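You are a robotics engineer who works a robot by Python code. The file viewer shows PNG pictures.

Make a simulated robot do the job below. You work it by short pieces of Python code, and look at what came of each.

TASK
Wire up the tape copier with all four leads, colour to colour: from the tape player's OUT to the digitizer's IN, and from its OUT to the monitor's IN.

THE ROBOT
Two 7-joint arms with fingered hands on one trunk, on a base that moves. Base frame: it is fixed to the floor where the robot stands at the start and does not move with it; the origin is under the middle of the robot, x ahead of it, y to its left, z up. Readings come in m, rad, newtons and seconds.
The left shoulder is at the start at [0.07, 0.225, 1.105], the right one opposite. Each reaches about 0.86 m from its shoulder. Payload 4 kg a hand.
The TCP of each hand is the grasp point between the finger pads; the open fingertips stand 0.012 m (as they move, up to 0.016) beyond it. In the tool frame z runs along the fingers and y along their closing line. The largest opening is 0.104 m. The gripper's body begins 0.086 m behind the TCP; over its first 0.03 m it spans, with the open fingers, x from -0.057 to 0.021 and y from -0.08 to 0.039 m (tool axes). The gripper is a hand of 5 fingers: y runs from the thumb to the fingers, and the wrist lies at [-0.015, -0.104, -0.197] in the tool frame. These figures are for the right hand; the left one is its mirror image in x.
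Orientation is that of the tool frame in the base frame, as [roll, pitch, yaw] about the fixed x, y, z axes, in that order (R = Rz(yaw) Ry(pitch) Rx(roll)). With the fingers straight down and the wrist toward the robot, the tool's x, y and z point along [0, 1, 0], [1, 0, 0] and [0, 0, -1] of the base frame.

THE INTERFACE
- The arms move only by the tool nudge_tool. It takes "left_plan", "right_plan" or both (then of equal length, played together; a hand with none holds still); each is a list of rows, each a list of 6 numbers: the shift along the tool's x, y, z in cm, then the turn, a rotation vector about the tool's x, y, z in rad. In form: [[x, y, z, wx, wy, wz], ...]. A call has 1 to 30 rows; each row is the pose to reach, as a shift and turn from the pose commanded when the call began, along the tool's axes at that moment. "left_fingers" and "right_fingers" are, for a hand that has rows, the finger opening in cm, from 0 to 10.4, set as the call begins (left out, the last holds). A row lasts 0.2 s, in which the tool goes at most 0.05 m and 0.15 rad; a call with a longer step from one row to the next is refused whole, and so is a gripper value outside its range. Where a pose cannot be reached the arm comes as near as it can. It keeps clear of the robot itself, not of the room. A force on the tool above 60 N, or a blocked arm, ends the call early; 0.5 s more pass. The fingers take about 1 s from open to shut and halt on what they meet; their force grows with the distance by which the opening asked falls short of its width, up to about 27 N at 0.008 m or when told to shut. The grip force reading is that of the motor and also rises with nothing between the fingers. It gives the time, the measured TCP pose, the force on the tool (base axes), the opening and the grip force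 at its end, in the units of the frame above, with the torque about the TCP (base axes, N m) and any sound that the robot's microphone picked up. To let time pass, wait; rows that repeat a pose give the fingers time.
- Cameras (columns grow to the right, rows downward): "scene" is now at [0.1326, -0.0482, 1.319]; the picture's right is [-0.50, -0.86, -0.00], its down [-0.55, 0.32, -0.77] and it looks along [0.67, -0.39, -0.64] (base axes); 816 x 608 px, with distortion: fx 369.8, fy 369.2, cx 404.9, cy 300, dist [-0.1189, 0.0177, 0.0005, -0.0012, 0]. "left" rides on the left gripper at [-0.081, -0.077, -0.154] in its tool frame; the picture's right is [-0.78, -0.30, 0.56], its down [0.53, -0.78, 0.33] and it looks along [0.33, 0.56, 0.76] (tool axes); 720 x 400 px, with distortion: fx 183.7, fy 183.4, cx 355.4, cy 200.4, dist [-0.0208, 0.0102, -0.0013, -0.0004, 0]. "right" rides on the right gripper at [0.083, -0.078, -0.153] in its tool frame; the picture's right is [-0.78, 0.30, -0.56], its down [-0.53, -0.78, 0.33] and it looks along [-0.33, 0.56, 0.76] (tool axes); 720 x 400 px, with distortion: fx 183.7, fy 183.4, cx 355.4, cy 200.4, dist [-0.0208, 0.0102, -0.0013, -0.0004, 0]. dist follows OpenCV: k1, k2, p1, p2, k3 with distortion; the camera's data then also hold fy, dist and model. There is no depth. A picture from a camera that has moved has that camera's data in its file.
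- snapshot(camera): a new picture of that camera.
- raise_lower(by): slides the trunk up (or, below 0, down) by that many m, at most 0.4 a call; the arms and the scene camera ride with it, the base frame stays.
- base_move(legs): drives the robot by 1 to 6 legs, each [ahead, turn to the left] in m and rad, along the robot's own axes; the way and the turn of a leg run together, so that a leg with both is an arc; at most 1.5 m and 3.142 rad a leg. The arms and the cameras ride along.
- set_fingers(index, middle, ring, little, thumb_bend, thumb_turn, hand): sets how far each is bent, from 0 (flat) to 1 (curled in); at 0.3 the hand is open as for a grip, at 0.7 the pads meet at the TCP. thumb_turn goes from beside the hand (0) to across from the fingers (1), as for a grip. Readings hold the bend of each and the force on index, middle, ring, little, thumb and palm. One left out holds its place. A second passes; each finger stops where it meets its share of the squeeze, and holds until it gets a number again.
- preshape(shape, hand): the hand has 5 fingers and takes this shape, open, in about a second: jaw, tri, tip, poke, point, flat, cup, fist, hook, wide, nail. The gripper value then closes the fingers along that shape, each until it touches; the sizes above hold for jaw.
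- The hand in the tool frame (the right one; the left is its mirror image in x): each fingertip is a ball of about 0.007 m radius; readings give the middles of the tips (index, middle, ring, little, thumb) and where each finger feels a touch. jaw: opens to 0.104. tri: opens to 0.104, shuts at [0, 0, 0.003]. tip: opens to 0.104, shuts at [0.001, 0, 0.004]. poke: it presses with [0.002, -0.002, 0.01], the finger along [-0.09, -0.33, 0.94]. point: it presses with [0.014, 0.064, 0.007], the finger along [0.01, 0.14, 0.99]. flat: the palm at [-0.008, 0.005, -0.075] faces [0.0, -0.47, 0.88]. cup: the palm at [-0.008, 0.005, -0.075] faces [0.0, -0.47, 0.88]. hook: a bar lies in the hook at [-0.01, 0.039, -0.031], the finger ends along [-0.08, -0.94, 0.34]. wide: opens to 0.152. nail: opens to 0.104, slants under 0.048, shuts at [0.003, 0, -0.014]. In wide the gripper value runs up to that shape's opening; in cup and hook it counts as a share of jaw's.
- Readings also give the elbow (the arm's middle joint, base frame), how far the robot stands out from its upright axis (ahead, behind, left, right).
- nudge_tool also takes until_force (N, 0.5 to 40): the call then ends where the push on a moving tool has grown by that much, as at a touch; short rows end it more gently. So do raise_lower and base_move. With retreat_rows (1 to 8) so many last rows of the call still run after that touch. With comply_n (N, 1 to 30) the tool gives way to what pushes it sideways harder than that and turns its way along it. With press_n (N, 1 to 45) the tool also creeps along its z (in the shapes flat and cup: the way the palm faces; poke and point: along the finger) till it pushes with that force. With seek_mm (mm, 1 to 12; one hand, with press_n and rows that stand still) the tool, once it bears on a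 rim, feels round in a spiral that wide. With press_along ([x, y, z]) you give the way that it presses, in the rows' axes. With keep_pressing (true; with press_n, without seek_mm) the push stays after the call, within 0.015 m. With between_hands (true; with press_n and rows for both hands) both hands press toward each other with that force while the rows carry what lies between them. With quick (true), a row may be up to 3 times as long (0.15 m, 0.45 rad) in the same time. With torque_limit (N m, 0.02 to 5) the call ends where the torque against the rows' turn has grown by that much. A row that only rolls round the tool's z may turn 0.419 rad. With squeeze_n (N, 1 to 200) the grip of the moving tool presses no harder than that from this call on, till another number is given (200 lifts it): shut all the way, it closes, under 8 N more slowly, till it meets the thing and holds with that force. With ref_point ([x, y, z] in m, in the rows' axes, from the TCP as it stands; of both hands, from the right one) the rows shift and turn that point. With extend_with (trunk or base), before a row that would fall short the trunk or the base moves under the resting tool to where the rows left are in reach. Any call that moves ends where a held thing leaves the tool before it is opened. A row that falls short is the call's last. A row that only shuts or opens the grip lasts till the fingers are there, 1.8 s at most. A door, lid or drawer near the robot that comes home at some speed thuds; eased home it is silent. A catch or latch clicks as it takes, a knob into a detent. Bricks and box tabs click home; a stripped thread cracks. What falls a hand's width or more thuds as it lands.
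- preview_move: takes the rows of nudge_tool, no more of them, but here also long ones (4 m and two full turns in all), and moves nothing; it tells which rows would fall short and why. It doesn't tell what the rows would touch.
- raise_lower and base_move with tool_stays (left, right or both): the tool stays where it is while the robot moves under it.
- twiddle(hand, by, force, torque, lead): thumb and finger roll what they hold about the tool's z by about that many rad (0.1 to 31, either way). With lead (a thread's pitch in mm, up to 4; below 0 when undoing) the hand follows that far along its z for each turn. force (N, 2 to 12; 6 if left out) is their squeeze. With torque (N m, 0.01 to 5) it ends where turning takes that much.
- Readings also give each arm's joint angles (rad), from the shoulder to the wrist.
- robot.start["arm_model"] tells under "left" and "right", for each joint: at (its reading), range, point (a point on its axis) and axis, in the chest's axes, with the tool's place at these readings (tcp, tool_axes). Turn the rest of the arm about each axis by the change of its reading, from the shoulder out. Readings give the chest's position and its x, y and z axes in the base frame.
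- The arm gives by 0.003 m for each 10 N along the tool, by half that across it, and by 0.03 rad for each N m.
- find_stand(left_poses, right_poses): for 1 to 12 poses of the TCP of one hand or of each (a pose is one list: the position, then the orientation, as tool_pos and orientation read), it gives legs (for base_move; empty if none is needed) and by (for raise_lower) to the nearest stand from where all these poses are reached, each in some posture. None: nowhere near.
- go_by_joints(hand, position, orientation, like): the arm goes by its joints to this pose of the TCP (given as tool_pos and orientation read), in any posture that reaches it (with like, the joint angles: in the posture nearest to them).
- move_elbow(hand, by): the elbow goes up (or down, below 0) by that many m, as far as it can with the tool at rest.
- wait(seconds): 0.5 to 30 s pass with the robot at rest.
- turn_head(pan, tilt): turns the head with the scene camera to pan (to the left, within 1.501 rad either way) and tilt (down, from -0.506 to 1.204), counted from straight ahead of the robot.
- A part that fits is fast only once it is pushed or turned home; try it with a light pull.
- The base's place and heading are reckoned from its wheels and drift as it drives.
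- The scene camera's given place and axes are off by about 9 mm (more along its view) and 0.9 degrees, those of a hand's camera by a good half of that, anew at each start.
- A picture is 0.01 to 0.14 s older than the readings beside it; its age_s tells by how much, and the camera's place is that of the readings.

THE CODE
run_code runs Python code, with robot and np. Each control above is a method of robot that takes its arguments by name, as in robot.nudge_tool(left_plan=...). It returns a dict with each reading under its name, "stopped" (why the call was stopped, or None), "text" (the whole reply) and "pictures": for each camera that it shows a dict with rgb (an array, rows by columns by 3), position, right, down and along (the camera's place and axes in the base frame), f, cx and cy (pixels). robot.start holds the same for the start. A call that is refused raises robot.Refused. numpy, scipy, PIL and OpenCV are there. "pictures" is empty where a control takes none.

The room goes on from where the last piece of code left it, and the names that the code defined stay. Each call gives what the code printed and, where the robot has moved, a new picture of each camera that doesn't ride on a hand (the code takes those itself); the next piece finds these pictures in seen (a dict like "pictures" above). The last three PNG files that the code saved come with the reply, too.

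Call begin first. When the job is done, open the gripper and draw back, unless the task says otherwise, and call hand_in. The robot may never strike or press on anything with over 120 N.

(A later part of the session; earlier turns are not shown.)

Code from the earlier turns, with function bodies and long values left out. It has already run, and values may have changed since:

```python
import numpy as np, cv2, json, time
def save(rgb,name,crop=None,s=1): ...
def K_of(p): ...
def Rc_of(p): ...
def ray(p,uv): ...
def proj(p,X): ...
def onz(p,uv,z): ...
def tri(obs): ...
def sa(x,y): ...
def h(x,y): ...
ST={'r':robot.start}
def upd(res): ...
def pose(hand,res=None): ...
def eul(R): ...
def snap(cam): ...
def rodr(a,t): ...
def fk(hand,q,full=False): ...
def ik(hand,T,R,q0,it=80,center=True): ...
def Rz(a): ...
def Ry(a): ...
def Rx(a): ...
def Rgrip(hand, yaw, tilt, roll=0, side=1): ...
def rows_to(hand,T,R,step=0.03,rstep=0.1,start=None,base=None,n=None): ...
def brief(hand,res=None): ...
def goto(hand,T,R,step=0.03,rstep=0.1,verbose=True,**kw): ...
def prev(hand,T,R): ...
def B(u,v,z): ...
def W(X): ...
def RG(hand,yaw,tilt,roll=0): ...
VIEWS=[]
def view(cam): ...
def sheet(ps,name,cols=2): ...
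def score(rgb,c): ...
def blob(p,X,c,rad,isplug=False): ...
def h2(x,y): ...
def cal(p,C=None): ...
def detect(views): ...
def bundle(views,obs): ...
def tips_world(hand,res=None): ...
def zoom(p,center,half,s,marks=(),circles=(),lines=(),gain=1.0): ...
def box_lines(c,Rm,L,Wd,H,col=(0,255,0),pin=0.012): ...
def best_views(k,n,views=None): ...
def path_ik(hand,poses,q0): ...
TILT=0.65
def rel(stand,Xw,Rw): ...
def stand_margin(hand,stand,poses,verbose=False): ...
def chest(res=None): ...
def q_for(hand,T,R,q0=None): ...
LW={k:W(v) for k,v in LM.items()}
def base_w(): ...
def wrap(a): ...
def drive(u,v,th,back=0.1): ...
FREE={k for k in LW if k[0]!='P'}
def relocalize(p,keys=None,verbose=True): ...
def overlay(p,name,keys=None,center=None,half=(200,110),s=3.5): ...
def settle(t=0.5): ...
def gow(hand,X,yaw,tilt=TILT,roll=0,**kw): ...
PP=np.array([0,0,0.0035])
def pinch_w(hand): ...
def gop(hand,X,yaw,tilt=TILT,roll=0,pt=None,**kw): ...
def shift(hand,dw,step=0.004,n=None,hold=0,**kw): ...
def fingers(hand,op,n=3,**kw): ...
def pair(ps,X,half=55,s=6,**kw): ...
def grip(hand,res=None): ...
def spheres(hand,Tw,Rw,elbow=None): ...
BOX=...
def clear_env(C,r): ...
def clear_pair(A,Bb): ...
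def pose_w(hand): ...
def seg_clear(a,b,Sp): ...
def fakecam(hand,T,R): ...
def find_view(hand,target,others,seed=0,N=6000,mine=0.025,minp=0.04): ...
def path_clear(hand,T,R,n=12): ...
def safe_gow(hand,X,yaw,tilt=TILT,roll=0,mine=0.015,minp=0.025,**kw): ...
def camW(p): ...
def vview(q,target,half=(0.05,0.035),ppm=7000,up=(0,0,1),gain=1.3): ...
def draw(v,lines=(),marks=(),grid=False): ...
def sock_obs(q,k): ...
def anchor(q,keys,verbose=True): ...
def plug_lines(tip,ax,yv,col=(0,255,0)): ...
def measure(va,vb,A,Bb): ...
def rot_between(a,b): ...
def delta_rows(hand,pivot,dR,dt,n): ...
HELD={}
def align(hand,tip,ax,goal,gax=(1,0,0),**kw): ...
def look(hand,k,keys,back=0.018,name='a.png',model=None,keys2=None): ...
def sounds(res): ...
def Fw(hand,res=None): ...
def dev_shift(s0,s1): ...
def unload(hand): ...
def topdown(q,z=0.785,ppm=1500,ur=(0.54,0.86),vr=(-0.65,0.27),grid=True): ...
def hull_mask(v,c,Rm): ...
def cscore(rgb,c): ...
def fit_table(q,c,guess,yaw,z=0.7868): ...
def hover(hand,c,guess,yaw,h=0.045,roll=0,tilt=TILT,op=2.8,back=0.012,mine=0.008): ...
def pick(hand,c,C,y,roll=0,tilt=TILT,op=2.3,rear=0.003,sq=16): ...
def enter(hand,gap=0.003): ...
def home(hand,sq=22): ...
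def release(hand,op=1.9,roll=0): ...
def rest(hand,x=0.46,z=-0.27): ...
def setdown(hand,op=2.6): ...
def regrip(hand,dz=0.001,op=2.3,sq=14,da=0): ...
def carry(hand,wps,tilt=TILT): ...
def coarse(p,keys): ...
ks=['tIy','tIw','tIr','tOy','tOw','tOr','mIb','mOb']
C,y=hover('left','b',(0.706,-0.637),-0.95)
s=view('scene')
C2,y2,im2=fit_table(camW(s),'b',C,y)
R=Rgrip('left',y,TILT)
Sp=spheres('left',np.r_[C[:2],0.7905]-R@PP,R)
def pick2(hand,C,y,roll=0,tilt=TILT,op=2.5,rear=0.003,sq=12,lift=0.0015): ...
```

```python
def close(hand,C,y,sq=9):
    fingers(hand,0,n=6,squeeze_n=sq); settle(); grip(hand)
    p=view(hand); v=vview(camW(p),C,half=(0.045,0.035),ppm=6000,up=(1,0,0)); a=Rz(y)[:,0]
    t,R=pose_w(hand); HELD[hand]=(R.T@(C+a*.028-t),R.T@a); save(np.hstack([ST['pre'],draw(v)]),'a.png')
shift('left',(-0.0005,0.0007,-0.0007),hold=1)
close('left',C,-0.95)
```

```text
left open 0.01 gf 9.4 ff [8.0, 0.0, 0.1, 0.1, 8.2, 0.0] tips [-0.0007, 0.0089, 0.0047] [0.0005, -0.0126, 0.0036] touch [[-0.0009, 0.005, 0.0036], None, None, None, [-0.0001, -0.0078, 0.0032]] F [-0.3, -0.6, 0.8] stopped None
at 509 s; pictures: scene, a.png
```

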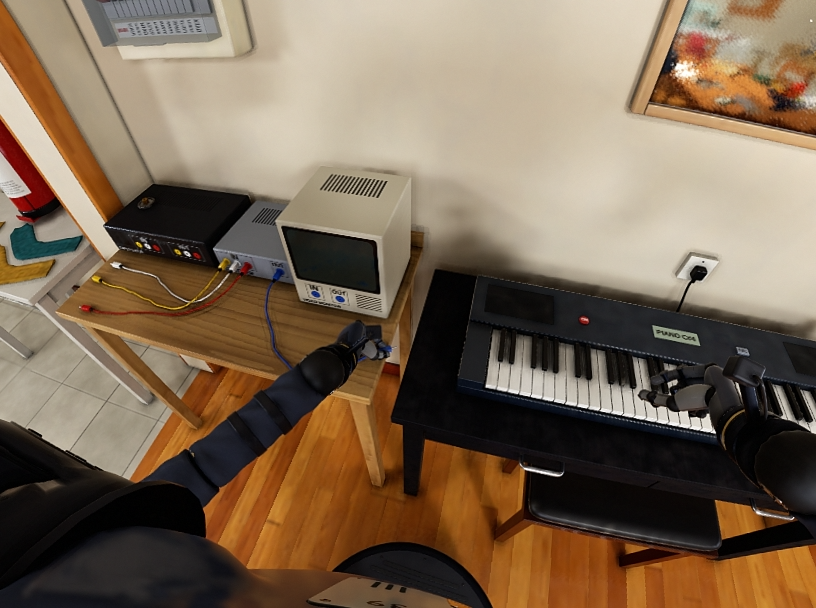

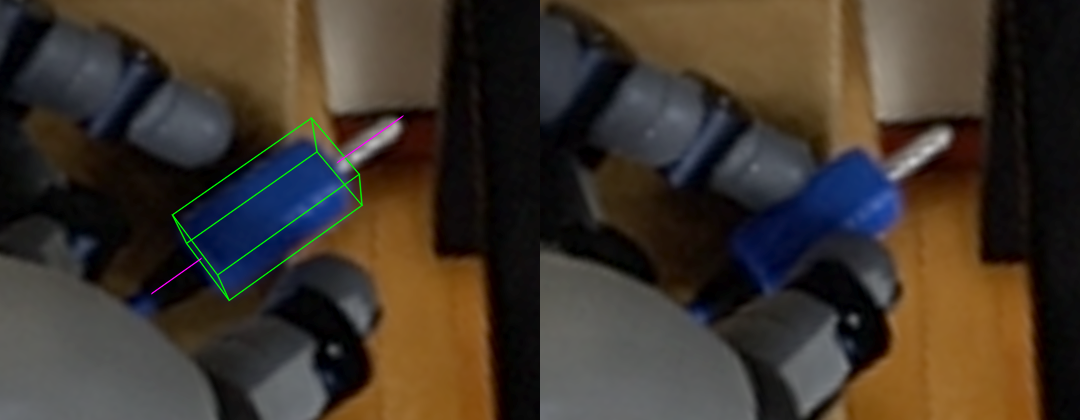

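```python
shift('left',(0,0.005,0.04),step=0.008); grip('left')
ok=carry('left',[((0.72,-0.55,0.835),-0.35,0),((0.735,-0.448,0.827),0,0)]); brief('left')
Ln=spheres('left',*pose_w('left'),W(ST['r']['left_elbow'])); Tl,Rl=pose_w('left'); Lin=spheres('left',Tl+[0.035,0,0],Rl,W(ST['r']['left_elbow']))
print([round(float(clear_env(Lin[0][i:i+1],Lin[1][i:i+1])),3) for i in range(17)])
g=find_view('right',np.array([0.768,-0.447,0.8235]),[Ln,Lin],N=20000)
s=view('scene'); q=camW(s)
a,b=map(np.array,BOX[3]); save(draw(vview(q,(0.8,-0.5,0.9),half=(0.25,0.2),ppm=2200),box_lines((a+b)/2,np.eye(3),*(b-a),pin=0)),'a.png')
```

```text
left open 0.01 gf 9.3 ff [8.1, 0.1, 0.0, 0.1, 8.0, 0.1] tips [-0.0007, 0.0089, 0.0047] [0.0005, -0.0126, 0.0036] touch [[-0.0016, 0.0041, 0.0036], None, None, None, [0.0003, -0.0082, 0.0019]] F [0.7, 0.3, -0.2] stopped None
clear (np.float64(0.04), np.float64(0.369)) left err mm [ 0.   1.1 -0.3] rad [-0.002  0.    -0.001] F [0.3, 0.3, 0.5] stopped None
clear (np.float64(0.036), np.float64(0.393)) left err mm [ 0.7  0.3 -0.8] rad [0.005 0.001 0.003] F [-0.2, -0.3, -0.1] stopped None
left open 0.0102 gf 8.9 ff [8.1, 0.0, 0.0, 0.0, 8.3, 0.1] tips [-0.0006, 0.01, 0.0041] [-0.0005, -0.0125, 0.002] touch [[-0.0009, 0.0046, 0.0041], None, None, None, [-0.0011, -0.0081, 0.0033]] F [-0.2, 0.3, 0.1] stopped None
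left pos [0.6494, -0.6493, 0.8305] F [-0.2, 0.3, 0.1] open 0.0102 ff [8.1, 0.0, 0.0, 0.0, 8.3, 0.1] q [0.089, 0.218, -0.058, 1.695, -0.524, -1.297, 1.957] elb [0.21, -0.5991, 0.9357] stopped None
[0.005, 0.005, 0.017, 0.018, 0.031, 0.039, 0.063, 0.067, 0.038, 0.054, 0.053, 0.047, 0.064, 0.087, 0.094, 0.013, 0.06]
px/mm 2.26 T [ 0.587 -0.654  0.839] ytr [0.86 0.17 1.13] cam [ 0.707 -0.698  0.986] uv [52. 63.] mg 0.43 [ 0.93  0.03 -1.38  1.16  1.37 -1.24  1.81]
px/mm 2.22 T [ 0.577 -0.666  0.815] ytr [0.76 0.33 0.85] cam [ 0.644 -0.711  0.992] uv [ 42. 133.] mg 0.45 [ 0.6   0.05 -1.14  1.49  0.64 -1.4   2.13]
px/mm 2.19 T [ 0.589 -0.641  0.832] ytr [0.83 0.15 1.41] cam [ 0.737 -0.709  0.94 ] uv [46. 59.] mg 0.34 [ 0.87 -0.06 -1.27  0.85  1.62 -1.28  1.51]
px/mm 1.81 T [ 0.558 -0.708  0.842] ytr [0.8  0.31 1.12] cam [ 0.66  -0.778  0.992] uv [ 46. 111.] mg 0.67 [ 0.7   0.27 -1.2   1.58  1.11 -1.26  2.04]
px/mm 1.75 T [ 0.596 -0.677  0.818] ytr [0.15 0.09 0.92] cam [ 0.666 -0.749  0.985] uv [ 72. 281.] mg 0.35 [ 0.46 -0.06 -0.9   1.48  0.47 -1.57  2.39]
px/mm 1.75 T [ 0.537 -0.649  0.841] ytr [0.64 0.22 1.43] cam [ 0.662 -0.755  0.947] uv [48. 83.] mg 0.57 [ 0.63  0.17 -1.18  1.41  1.33 -1.13  1.98]
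at 516 s; pictures: scene, a.png
```

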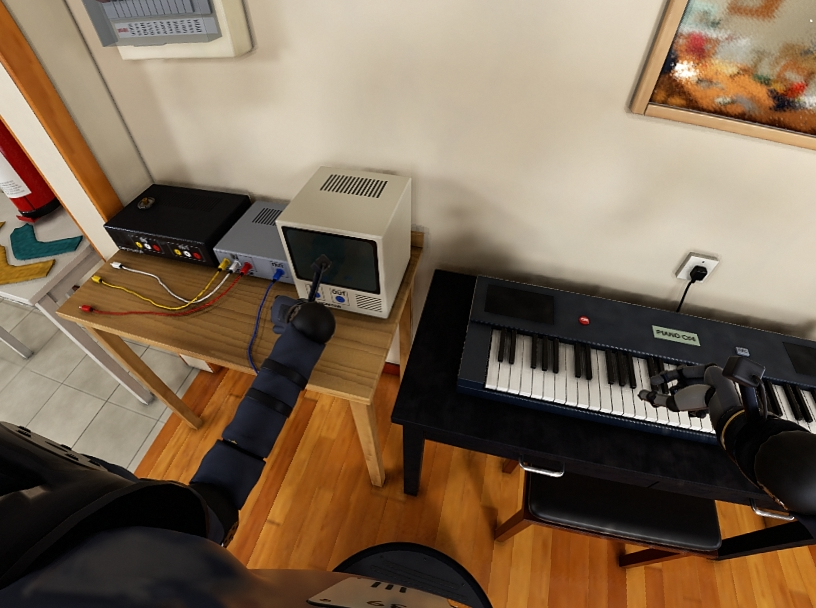

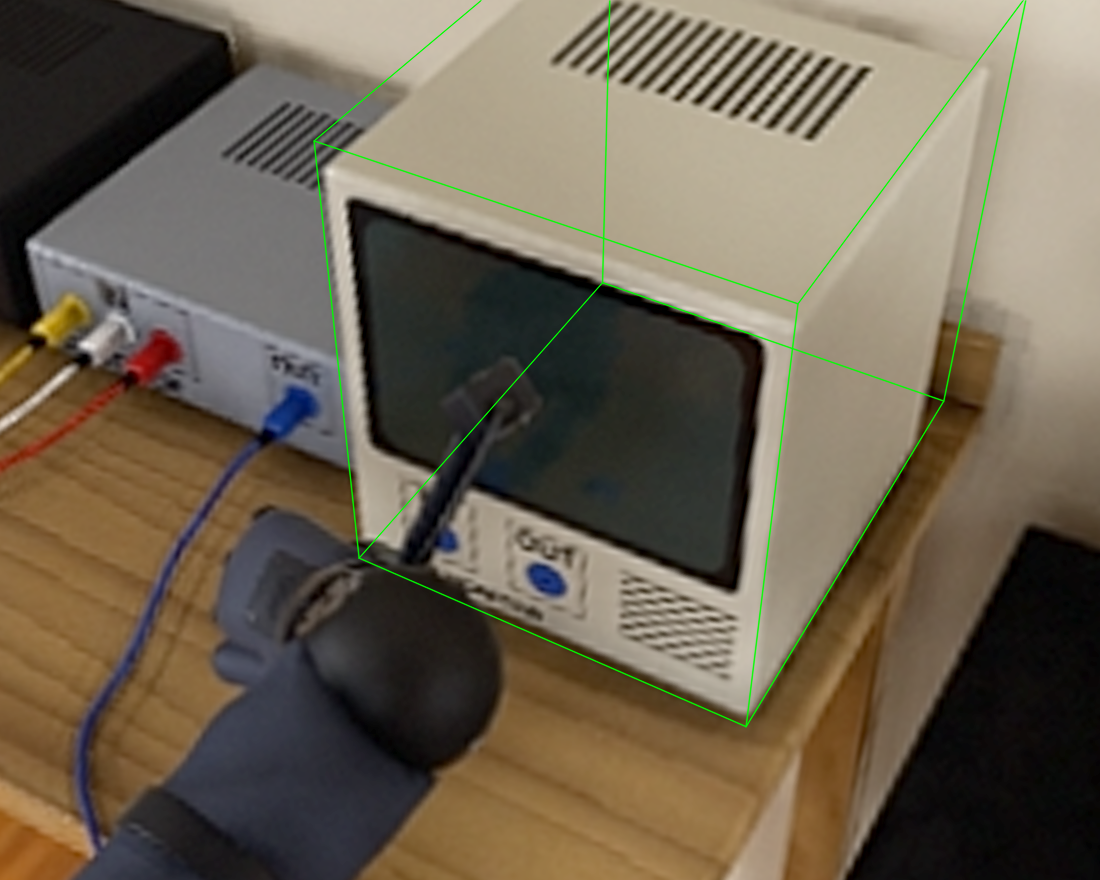

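```python
T=np.array([0.555,-0.675,0.868]); ytr=(0.76,0.3,1.42)
qf=fakecam('right',T,Rgrip('right',*ytr)); print(qf['position'],proj(qf,[LW['mIb'],LW['mOb'],LW['mIb']-[0.07,0,0]]))
safe_gow('right',(0.56,-0.85,0.96),0.9,0.5,0.7,step=0.02,rstep=0.08)
safe_gow('right',T,*ytr,step=0.02,rstep=0.08); settle(); brief('right')
va,vb=look('left','mIb',['mIb','mOb'],back=0.033,keys2=['mIb'])
save(VIEWS[-1]['rgb'],'b.png',s=2)
```

```text
[ 0.6823 -0.7763  0.9753] [[ 79.1755  75.1749]
 [ 92.3299  47.3699]
 [153.5281 137.0649]]
clear (np.float64(0.103), np.float64(0.226))
right err mm [-0.8 -0.6  1.6] rad [-0.002  0.001  0.002] F [-0.3, -0.1, -0.2] stopped None
clear (np.float64(0.043), np.float64(0.087))
right err mm [ 1.8  1.4 -2.3] rad [ 0.005 -0.003  0.   ] F [0.1, -0.2, -0.5] stopped None
right pos [0.4166, -0.8219, 0.87] F [0.6, -0.6, 0.3] open 0.0215 ff [0.0, 0.0, 0.0, 0.0, 0.0, 0.0] q [0.463, 0.066, -0.787, 1.459, 1.105, -1.48, 1.857] elb [0.1518, -1.1328, 0.9665] stopped None
[('mIb', [-0.1, -0.5], 0.97), ('mOb', [-1.2, 1.8], 0.98)]
 rot [ 0.0083  0.0042 -0.0104]
[('mIb', [4.6, 0.9], 0.98)]
 rot [-0.0068  0.0006 -0.0032]
at 522 s; pictures: scene, a.png, b.png
```

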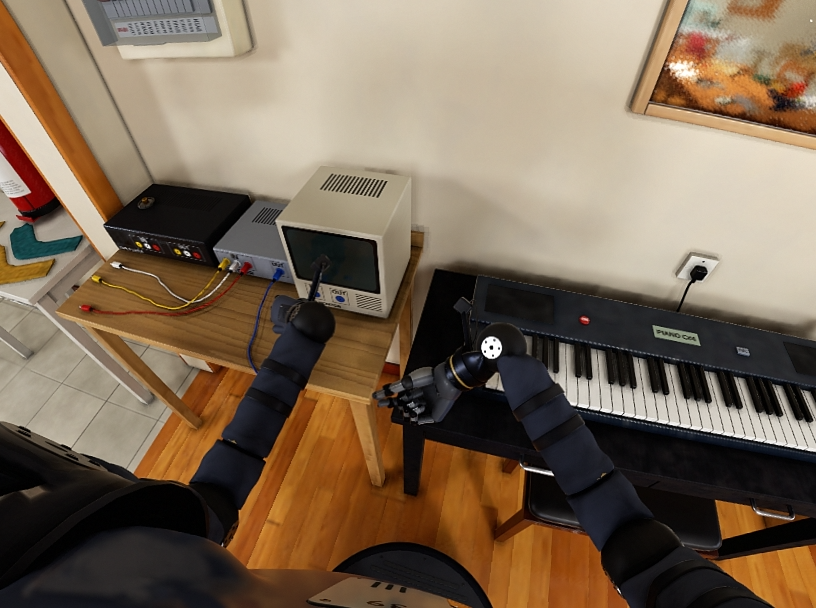

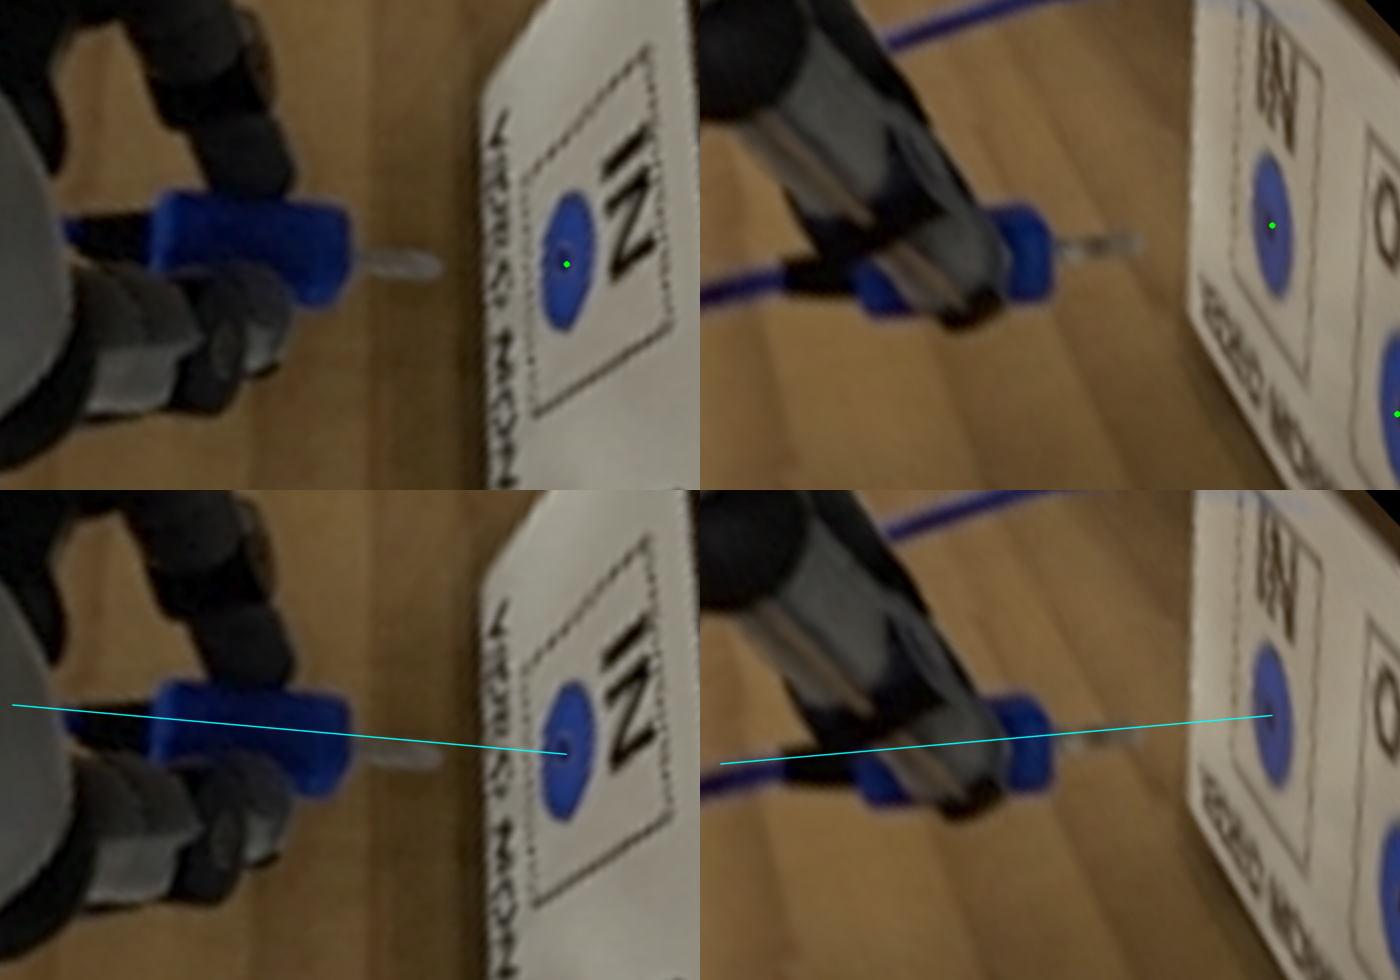

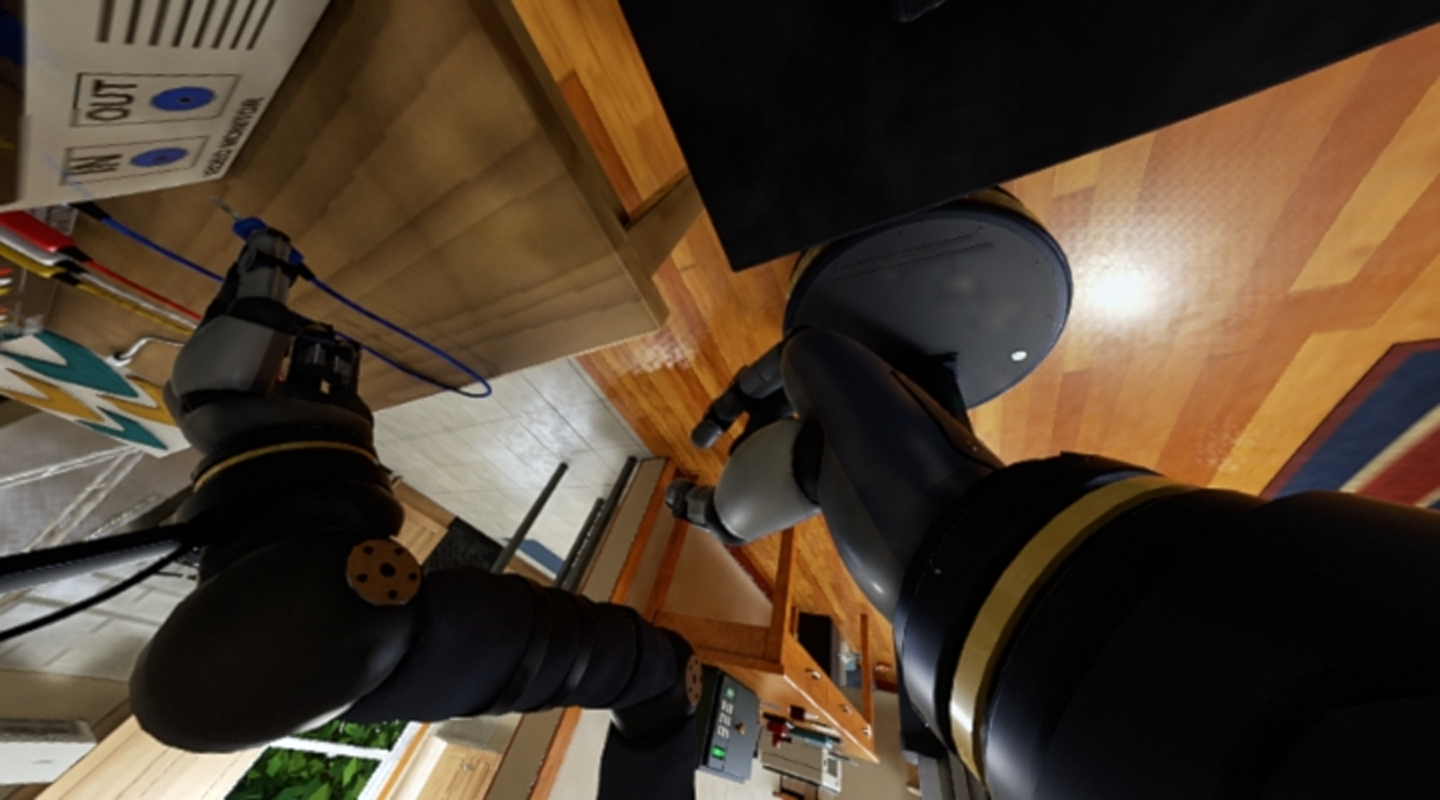

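```python
tip,ax=measure(va,vb,[(446,269),(356,261),(82,233)],[(443,242),(355,250),(82,279)])
print(tip-LW['mIb'])
align('left',tip,ax,LW['mIb']-[0.005,0,0],until_force=4); grip('left')
va,vb=look('left','mIb',['mIb'],back=0.025)
```

```text
[ 0.7663 -0.4497  0.8239] [array([-3.7, -0.4]), array([ 3.6, -1. ])]
[ 0.7532 -0.4496  0.8238] [array([-2.1, -0.3]), array([ 2.1, -0.4])]
[ 0.7147 -0.4484  0.8224] [array([-3.7, -0.7]), array([ 3.7, -0.1])]
len 0.051656376948550645
yaw -0.026 pitch 0.030
[-0.0194 -0.0026  0.0004]
left open 0.0085 gf 8.7 ff [7.5, 0.0, 0.0, 0.0, 7.5, 0.1] tips [-0.001, 0.0116, 0.0033] [-0.0016, -0.0124, 0.0024] touch [[-0.0011, 0.0056, 0.0041], None, None, None, [-0.0002, -0.0078, 0.0034]] F [-0.2, 0.3, 0.5] stopped None
[('mIb', [-2.1, 3.7], 0.95)]
 rot [0.0026 0.0051 0.0029]
[('mIb', [5.4, -0.8], 0.98)]
 rot [-0.0037 -0.0006 -0.0038]
at 523 s; pictures: scene, a.png
```

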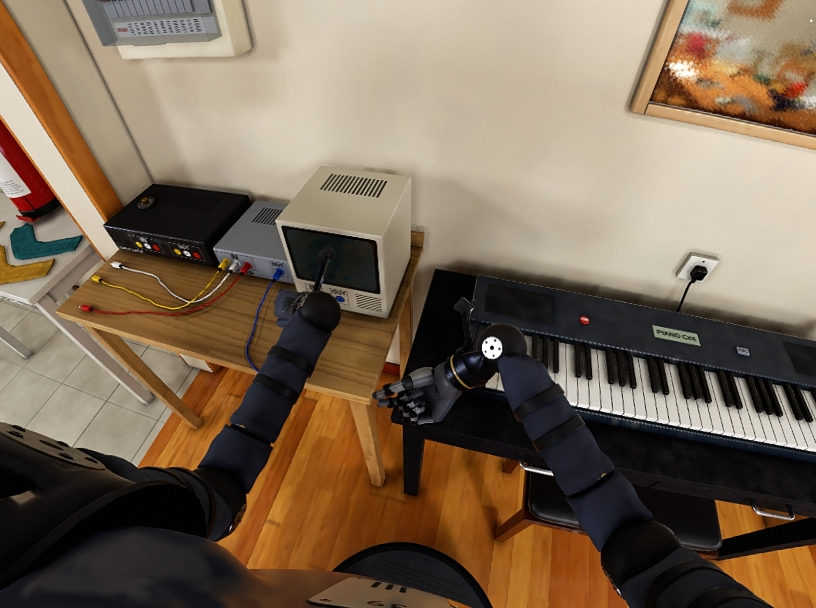

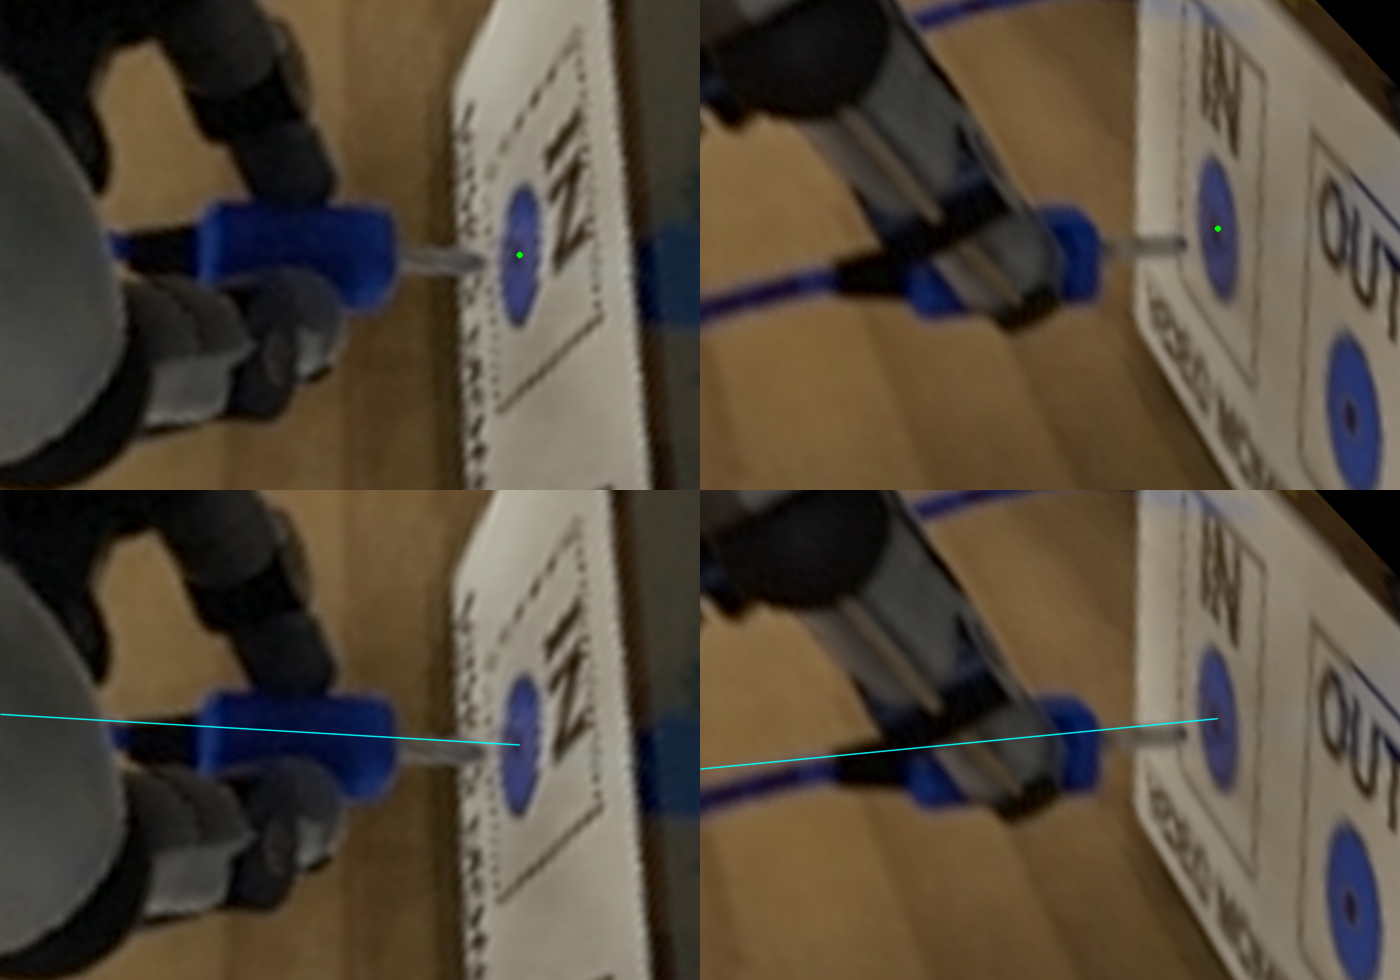

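```python
tip,ax=measure(va,vb,[(487,263),(398,258),(127,246)],[(487,243),(402,251),(133,280)])
print(tip-LW['mIb'])
align('left',tip,ax,LW['mIb']-[0.003,0,0],until_force=4)
d=enter('left'); grip('left')
va,vb=look('left','mIb',['mOb'],back=0.025,keys2=['mIb'])
```

```text
[ 0.781  -0.4481  0.8221] [array([-1.1, -0.2]), array([ 1.1, -0.2])]
[ 0.7681 -0.4482  0.8222] [array([0.6, 0.1]), array([-0.6,  0.1])]
[ 0.7293 -0.4486  0.822 ] [array([-0.8, -0.2]), array([0.8, 0.1])]
len 0.05175073950108693
yaw 0.010 pitch 0.002
[-0.0047 -0.001  -0.0014]
entered mm 7.2 [10.2  0.9  1.5] [0.4 0.1 0.1] True []
left open 0.0097 gf 8.7 ff [8.1, 0.0, 0.1, 0.0, 7.9, 0.0] tips [-0.0007, 0.011, 0.0043] [0.0007, -0.0123, 0.0022] touch [[-0.0006, 0.0059, 0.0042], None, None, None, [0.0001, -0.0071, 0.0031]] F [1.4, -2.1, 0.3] stopped None
[('mOb', [-1.5, 6.9], 0.93)]
 rot [0.0061 0.0083 0.0018]
[('mIb', [5.7, -1.1], 0.96)]
 rot [-0.0035 -0.0008 -0.004 ]
at 529 s; pictures: scene, a.png
```

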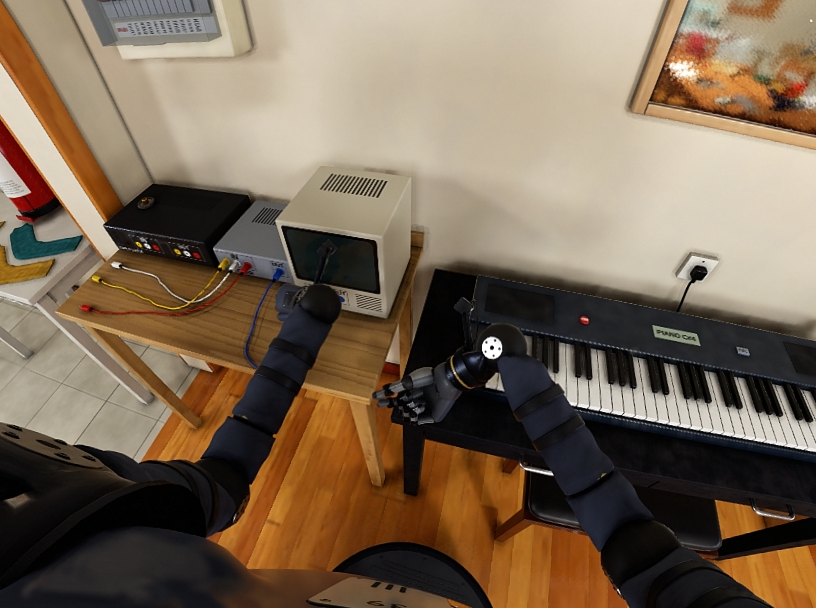

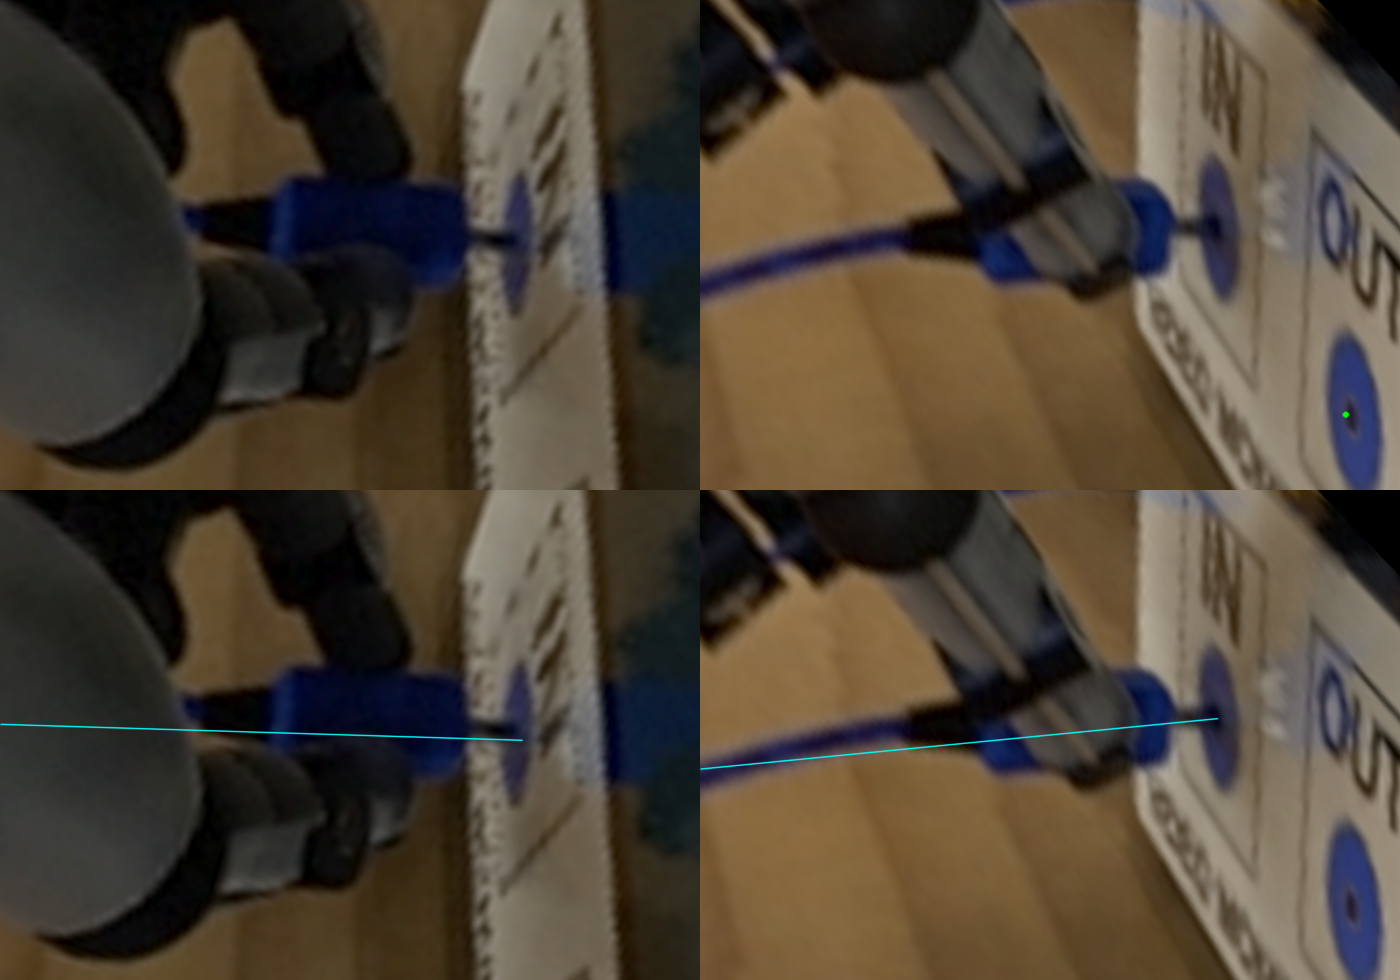

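```python
shift('left',(0,-0.0007,-0.0007),hold=1)
print(home('left',sq=21))
va,vb=look('left','mIb',['mOb'],back=0.025)
```

```text
left open 0.0073 gf 20.4 ff [19.3, 0.1, 0.0, 0.1, 18.7, 0.1] tips [-0.001, 0.01, 0.0038] [0.0, -0.012, 0.0025] touch [[-0.0012, 0.0064, 0.0041], None, None, None, [-0.0009, -0.0065, 0.0017]] F [-1.1, 0.9, 0.8] stopped None
[] depth 7.7 [-3.1  0.4  0.3] None
[] depth 10.1 [-6.3  1.1  0.5] None
[] depth 11.3 [-7.9  1.6  0.8] None
[] depth 11.8 [-9.8  1.   1.4] None
['heard: snap'] depth 14.9 [-9.8  0.8  1. ] None
[] depth 16.1 [-9.2  1.4  0.5] None
[] depth 16.4 [-12.1   0.6   0.2] None
left open 0.0073 gf 21.0 ff [21.2, 0.0, 0.0, 0.0, 20.4, 0.1] tips [-0.001, 0.01, 0.0038] [0.0005, -0.0112, 0.002] touch [[-0.0012, 0.0059, 0.0037], None, None, None, [0.0, -0.007, 0.0027]] F [-11.7, 4.3, 0.3] stopped None
True
[('mOb', [-0.3, 4.9], 0.9)]
 rot [0.0006 0.0046 0.0003]
[('mOb', [-1.1, 1.4], 0.99)]
 rot [-0.0021  0.0014  0.001 ]
at 538 s; pictures: scene, a.png
```

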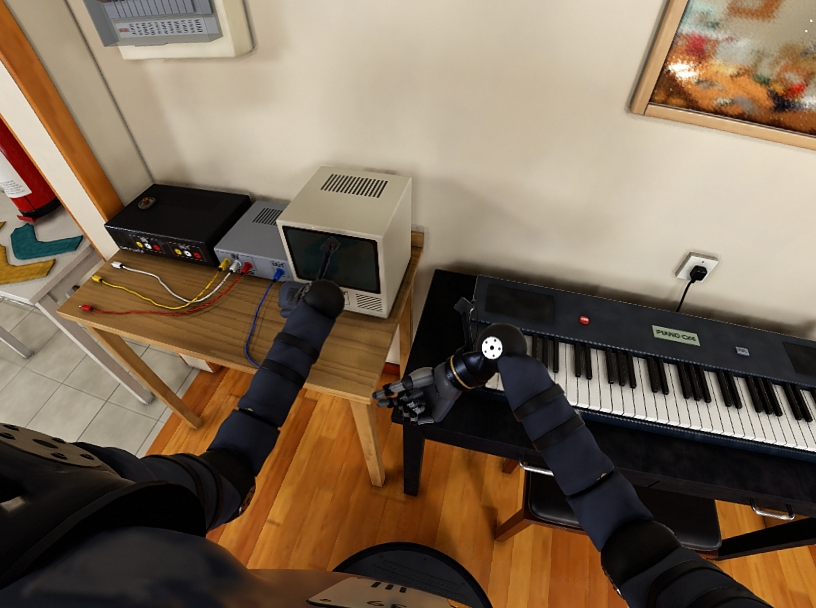

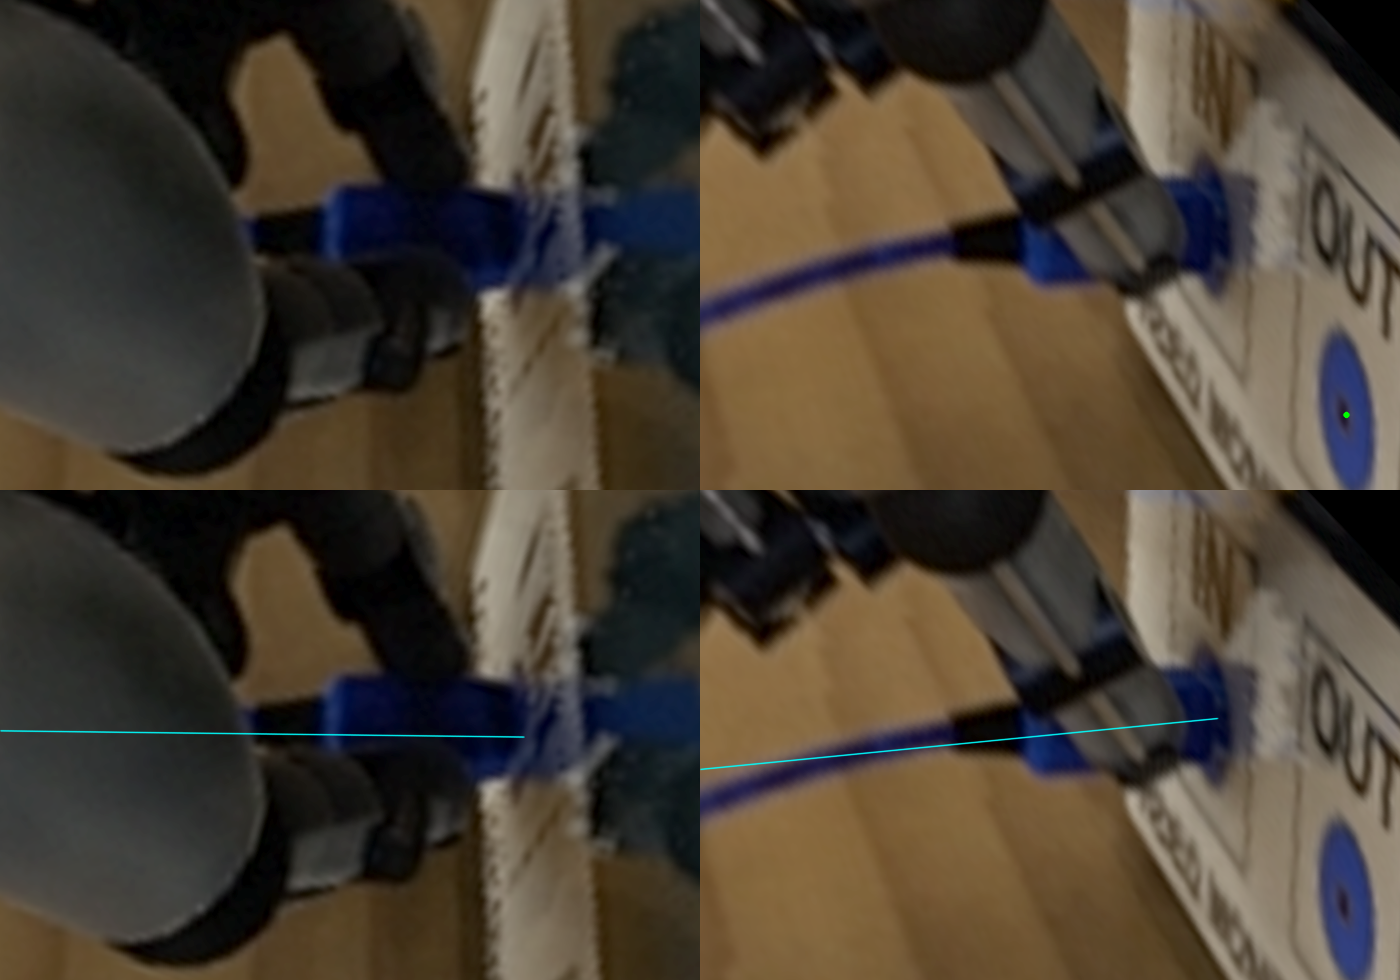

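```python
release('left',op=2.0); FREE.discard('mIb')
va,vb=look('left','mIb',['mOb'],back=0.025,name='b.png')
safe_gow('right',(0.56,-0.85,0.96),0.9,0.5,0.7,step=0.02,rstep=0.08); rest('right'); rest('left')
for hd in('left','right'):
    upd(robot.move_elbow(hand=hd,by=0.96-ST['r'][hd+'_elbow'][2])); brief(hd)
print(ST['r']['stands out'])
```

```text
unload [-11.7   1.4   0.7]
unload [-6.9  1.9  0.3]
unload [-2.1  1.8 -0.2]
unload [-1.   2.1 -1.3]
left open 0.0206 gf 0.0 ff [0.0, 0.1, 0.0, 0.0, 0.0, 0.0] tips [0.001, 0.017, 0.0047] [-0.0005, -0.0177, 0.0031] touch None F [-0.3, 0.5, 0.3] stopped None
None []
None []
[('mOb', [0.8, 2.1], 0.95)]
 rot [-0.0033  0.0023 -0.0009]
[('mOb', [1.1, 1.7], 0.99)]
 rot [-0.0058  0.0016 -0.0011]
clear (np.float64(0.045), np.float64(0.126))
right err mm [-1.4  2.9 -1.2] rad [-0.003 -0.003 -0.004] F [-0.7, 0.2, 0.1] stopped None
clear (np.float64(0.103), np.float64(0.239))
right err mm [-0.1 -2.4  0.7] rad [ 0.001 -0.     0.003] F [0.4, -0.3, -0.6] stopped None
right pos [0.3655, -1.2195, 0.9848] F [0.4, -0.3, -0.6] open 0.0215 ff [0.0, 0.0, 0.0, 0.0, 0.0, 0.0] q [0.077, 1.253, -0.464, 2.396, 0.351, -1.004, 1.939] elb [-0.0687, -1.3802, 1.144] stopped None
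clear (np.float64(0.044), np.float64(0.387))
left err mm [ 1.1  1.3 -1.1] rad [-0.001  0.003  0.003] F [-0.2, 0.3, -0.7] stopped None
left pos [0.5197, -0.7479, 0.9873] F [-0.2, 0.3, -0.7] open 0.0202 ff [0.0, 0.0, 0.0, 0.1, 0.0, 0.0] q [-0.145, 0.618, 0.058, 2.391, 0.45, -1.276, 1.227] elb [0.1831, -0.4609, 0.9858] stopped None
left pos [0.5195, -0.748, 0.9871] F [0.1, -0.1, 0.2] open 0.0202 ff [0.0, 0.0, 0.1, 0.0, 0.1, 0.0] q [-0.127, 0.457, 0.127, 2.391, 0.438, -1.349, 1.068] elb [0.1715, -0.5037, 0.9635] stopped None
right pos [0.3633, -1.2193, 0.9843] F [-0.2, -0.8, 0.2] open 0.0215 ff [0.1, 0.0, 0.1, 0.1, 0.0, 0.1] q [-0.14, 0.517, 0.087, 2.395, 0.426, -1.318, 1.143] elb [-0.0661, -1.2275, 0.9693] stopped None
[0.492, 0.27, 0.444, 0.462]
at 558 s; pictures: scene, b.png
```

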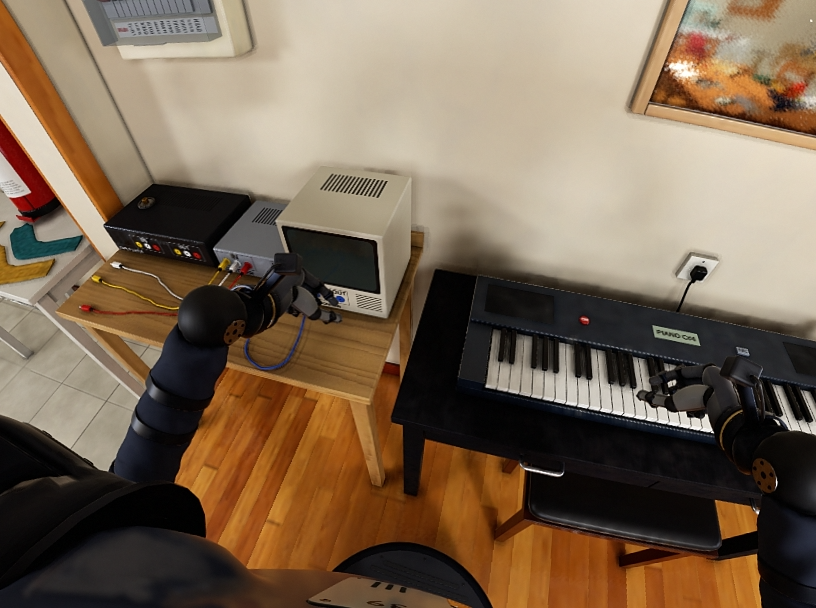

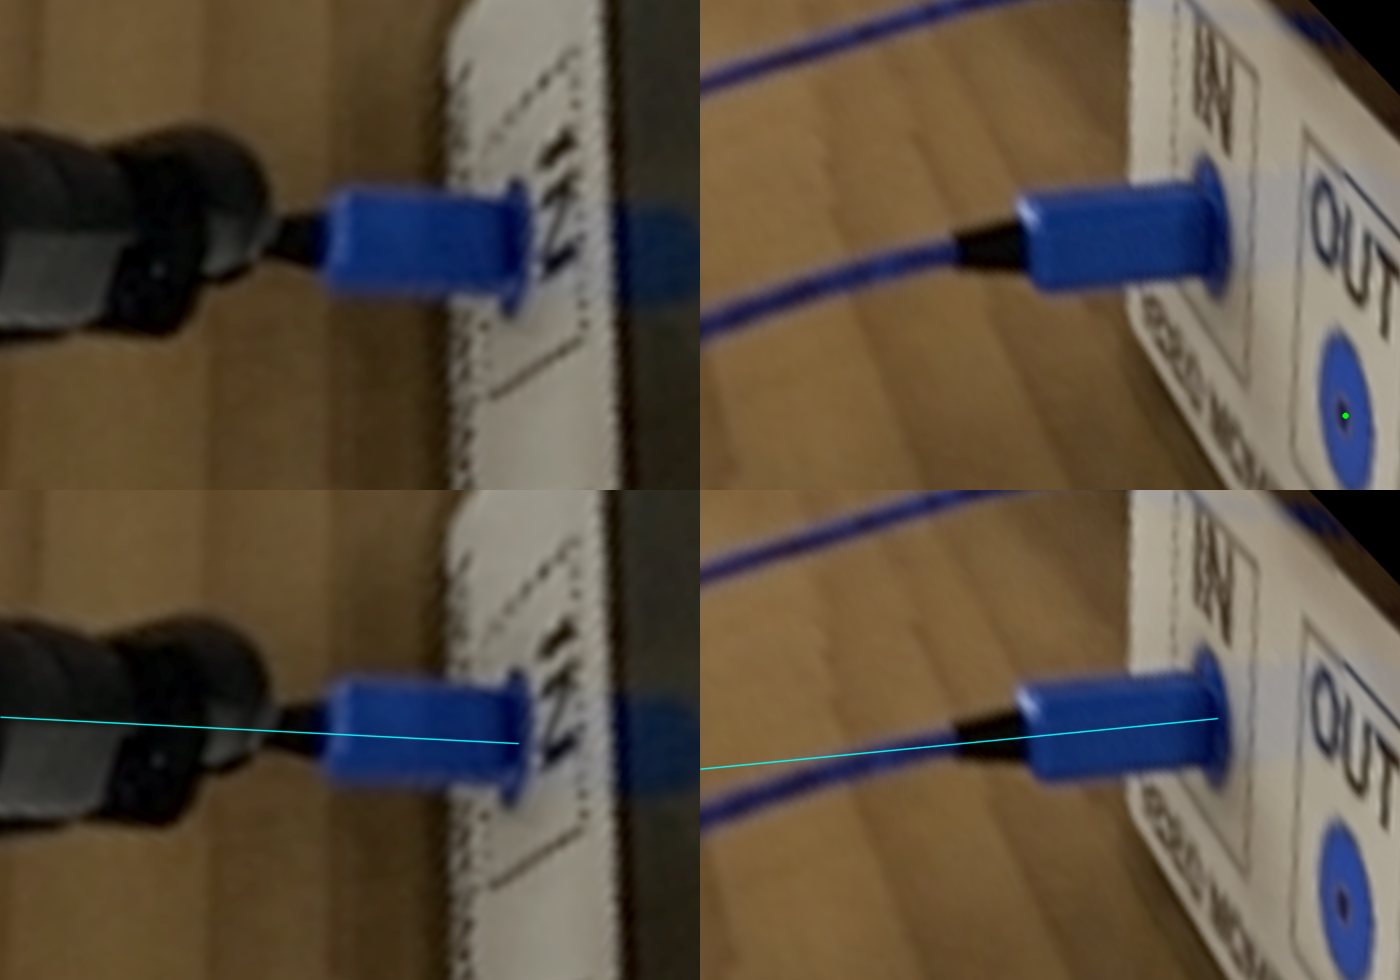

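```python
upd(robot.turn_head(pan=-0.4,tilt=0.85))
u0,v0,t0=base_w(); res=upd(robot.base_move(legs=[[-0.04,0],[0,float(np.pi/2-t0)]])); print(res['stopped'],np.round(base_w(),3))
u0,v0,t0=base_w(); a=np.arctan2(0.26-v0,0.12-u0); d=np.hypot(0.26-v0,0.12-u0)
res=upd(robot.base_move(legs=[[0,float(a-t0)],[float(d),0]])); print(res['stopped'],np.round(base_w(),3))
u0,v0,t0=base_w(); res=upd(robot.base_move(legs=[[0,float(-t0)],[float(0.2-u0),0]])); print(res['stopped'],np.round(base_w(),3)); settle()
s=view('scene'); ks=['tIy','tIw','tIr','tOy','tOw','tOr','mOb','PLw']
overlay(s,'a.png',keys=ks,center=B(0.75,-0.1,0.8))
```

```text
None [ 0.122 -0.803  1.515]
None [0.109 0.281 1.582]
None [0.199 0.286 0.062]
at 576 s; pictures: scene, a.png
```

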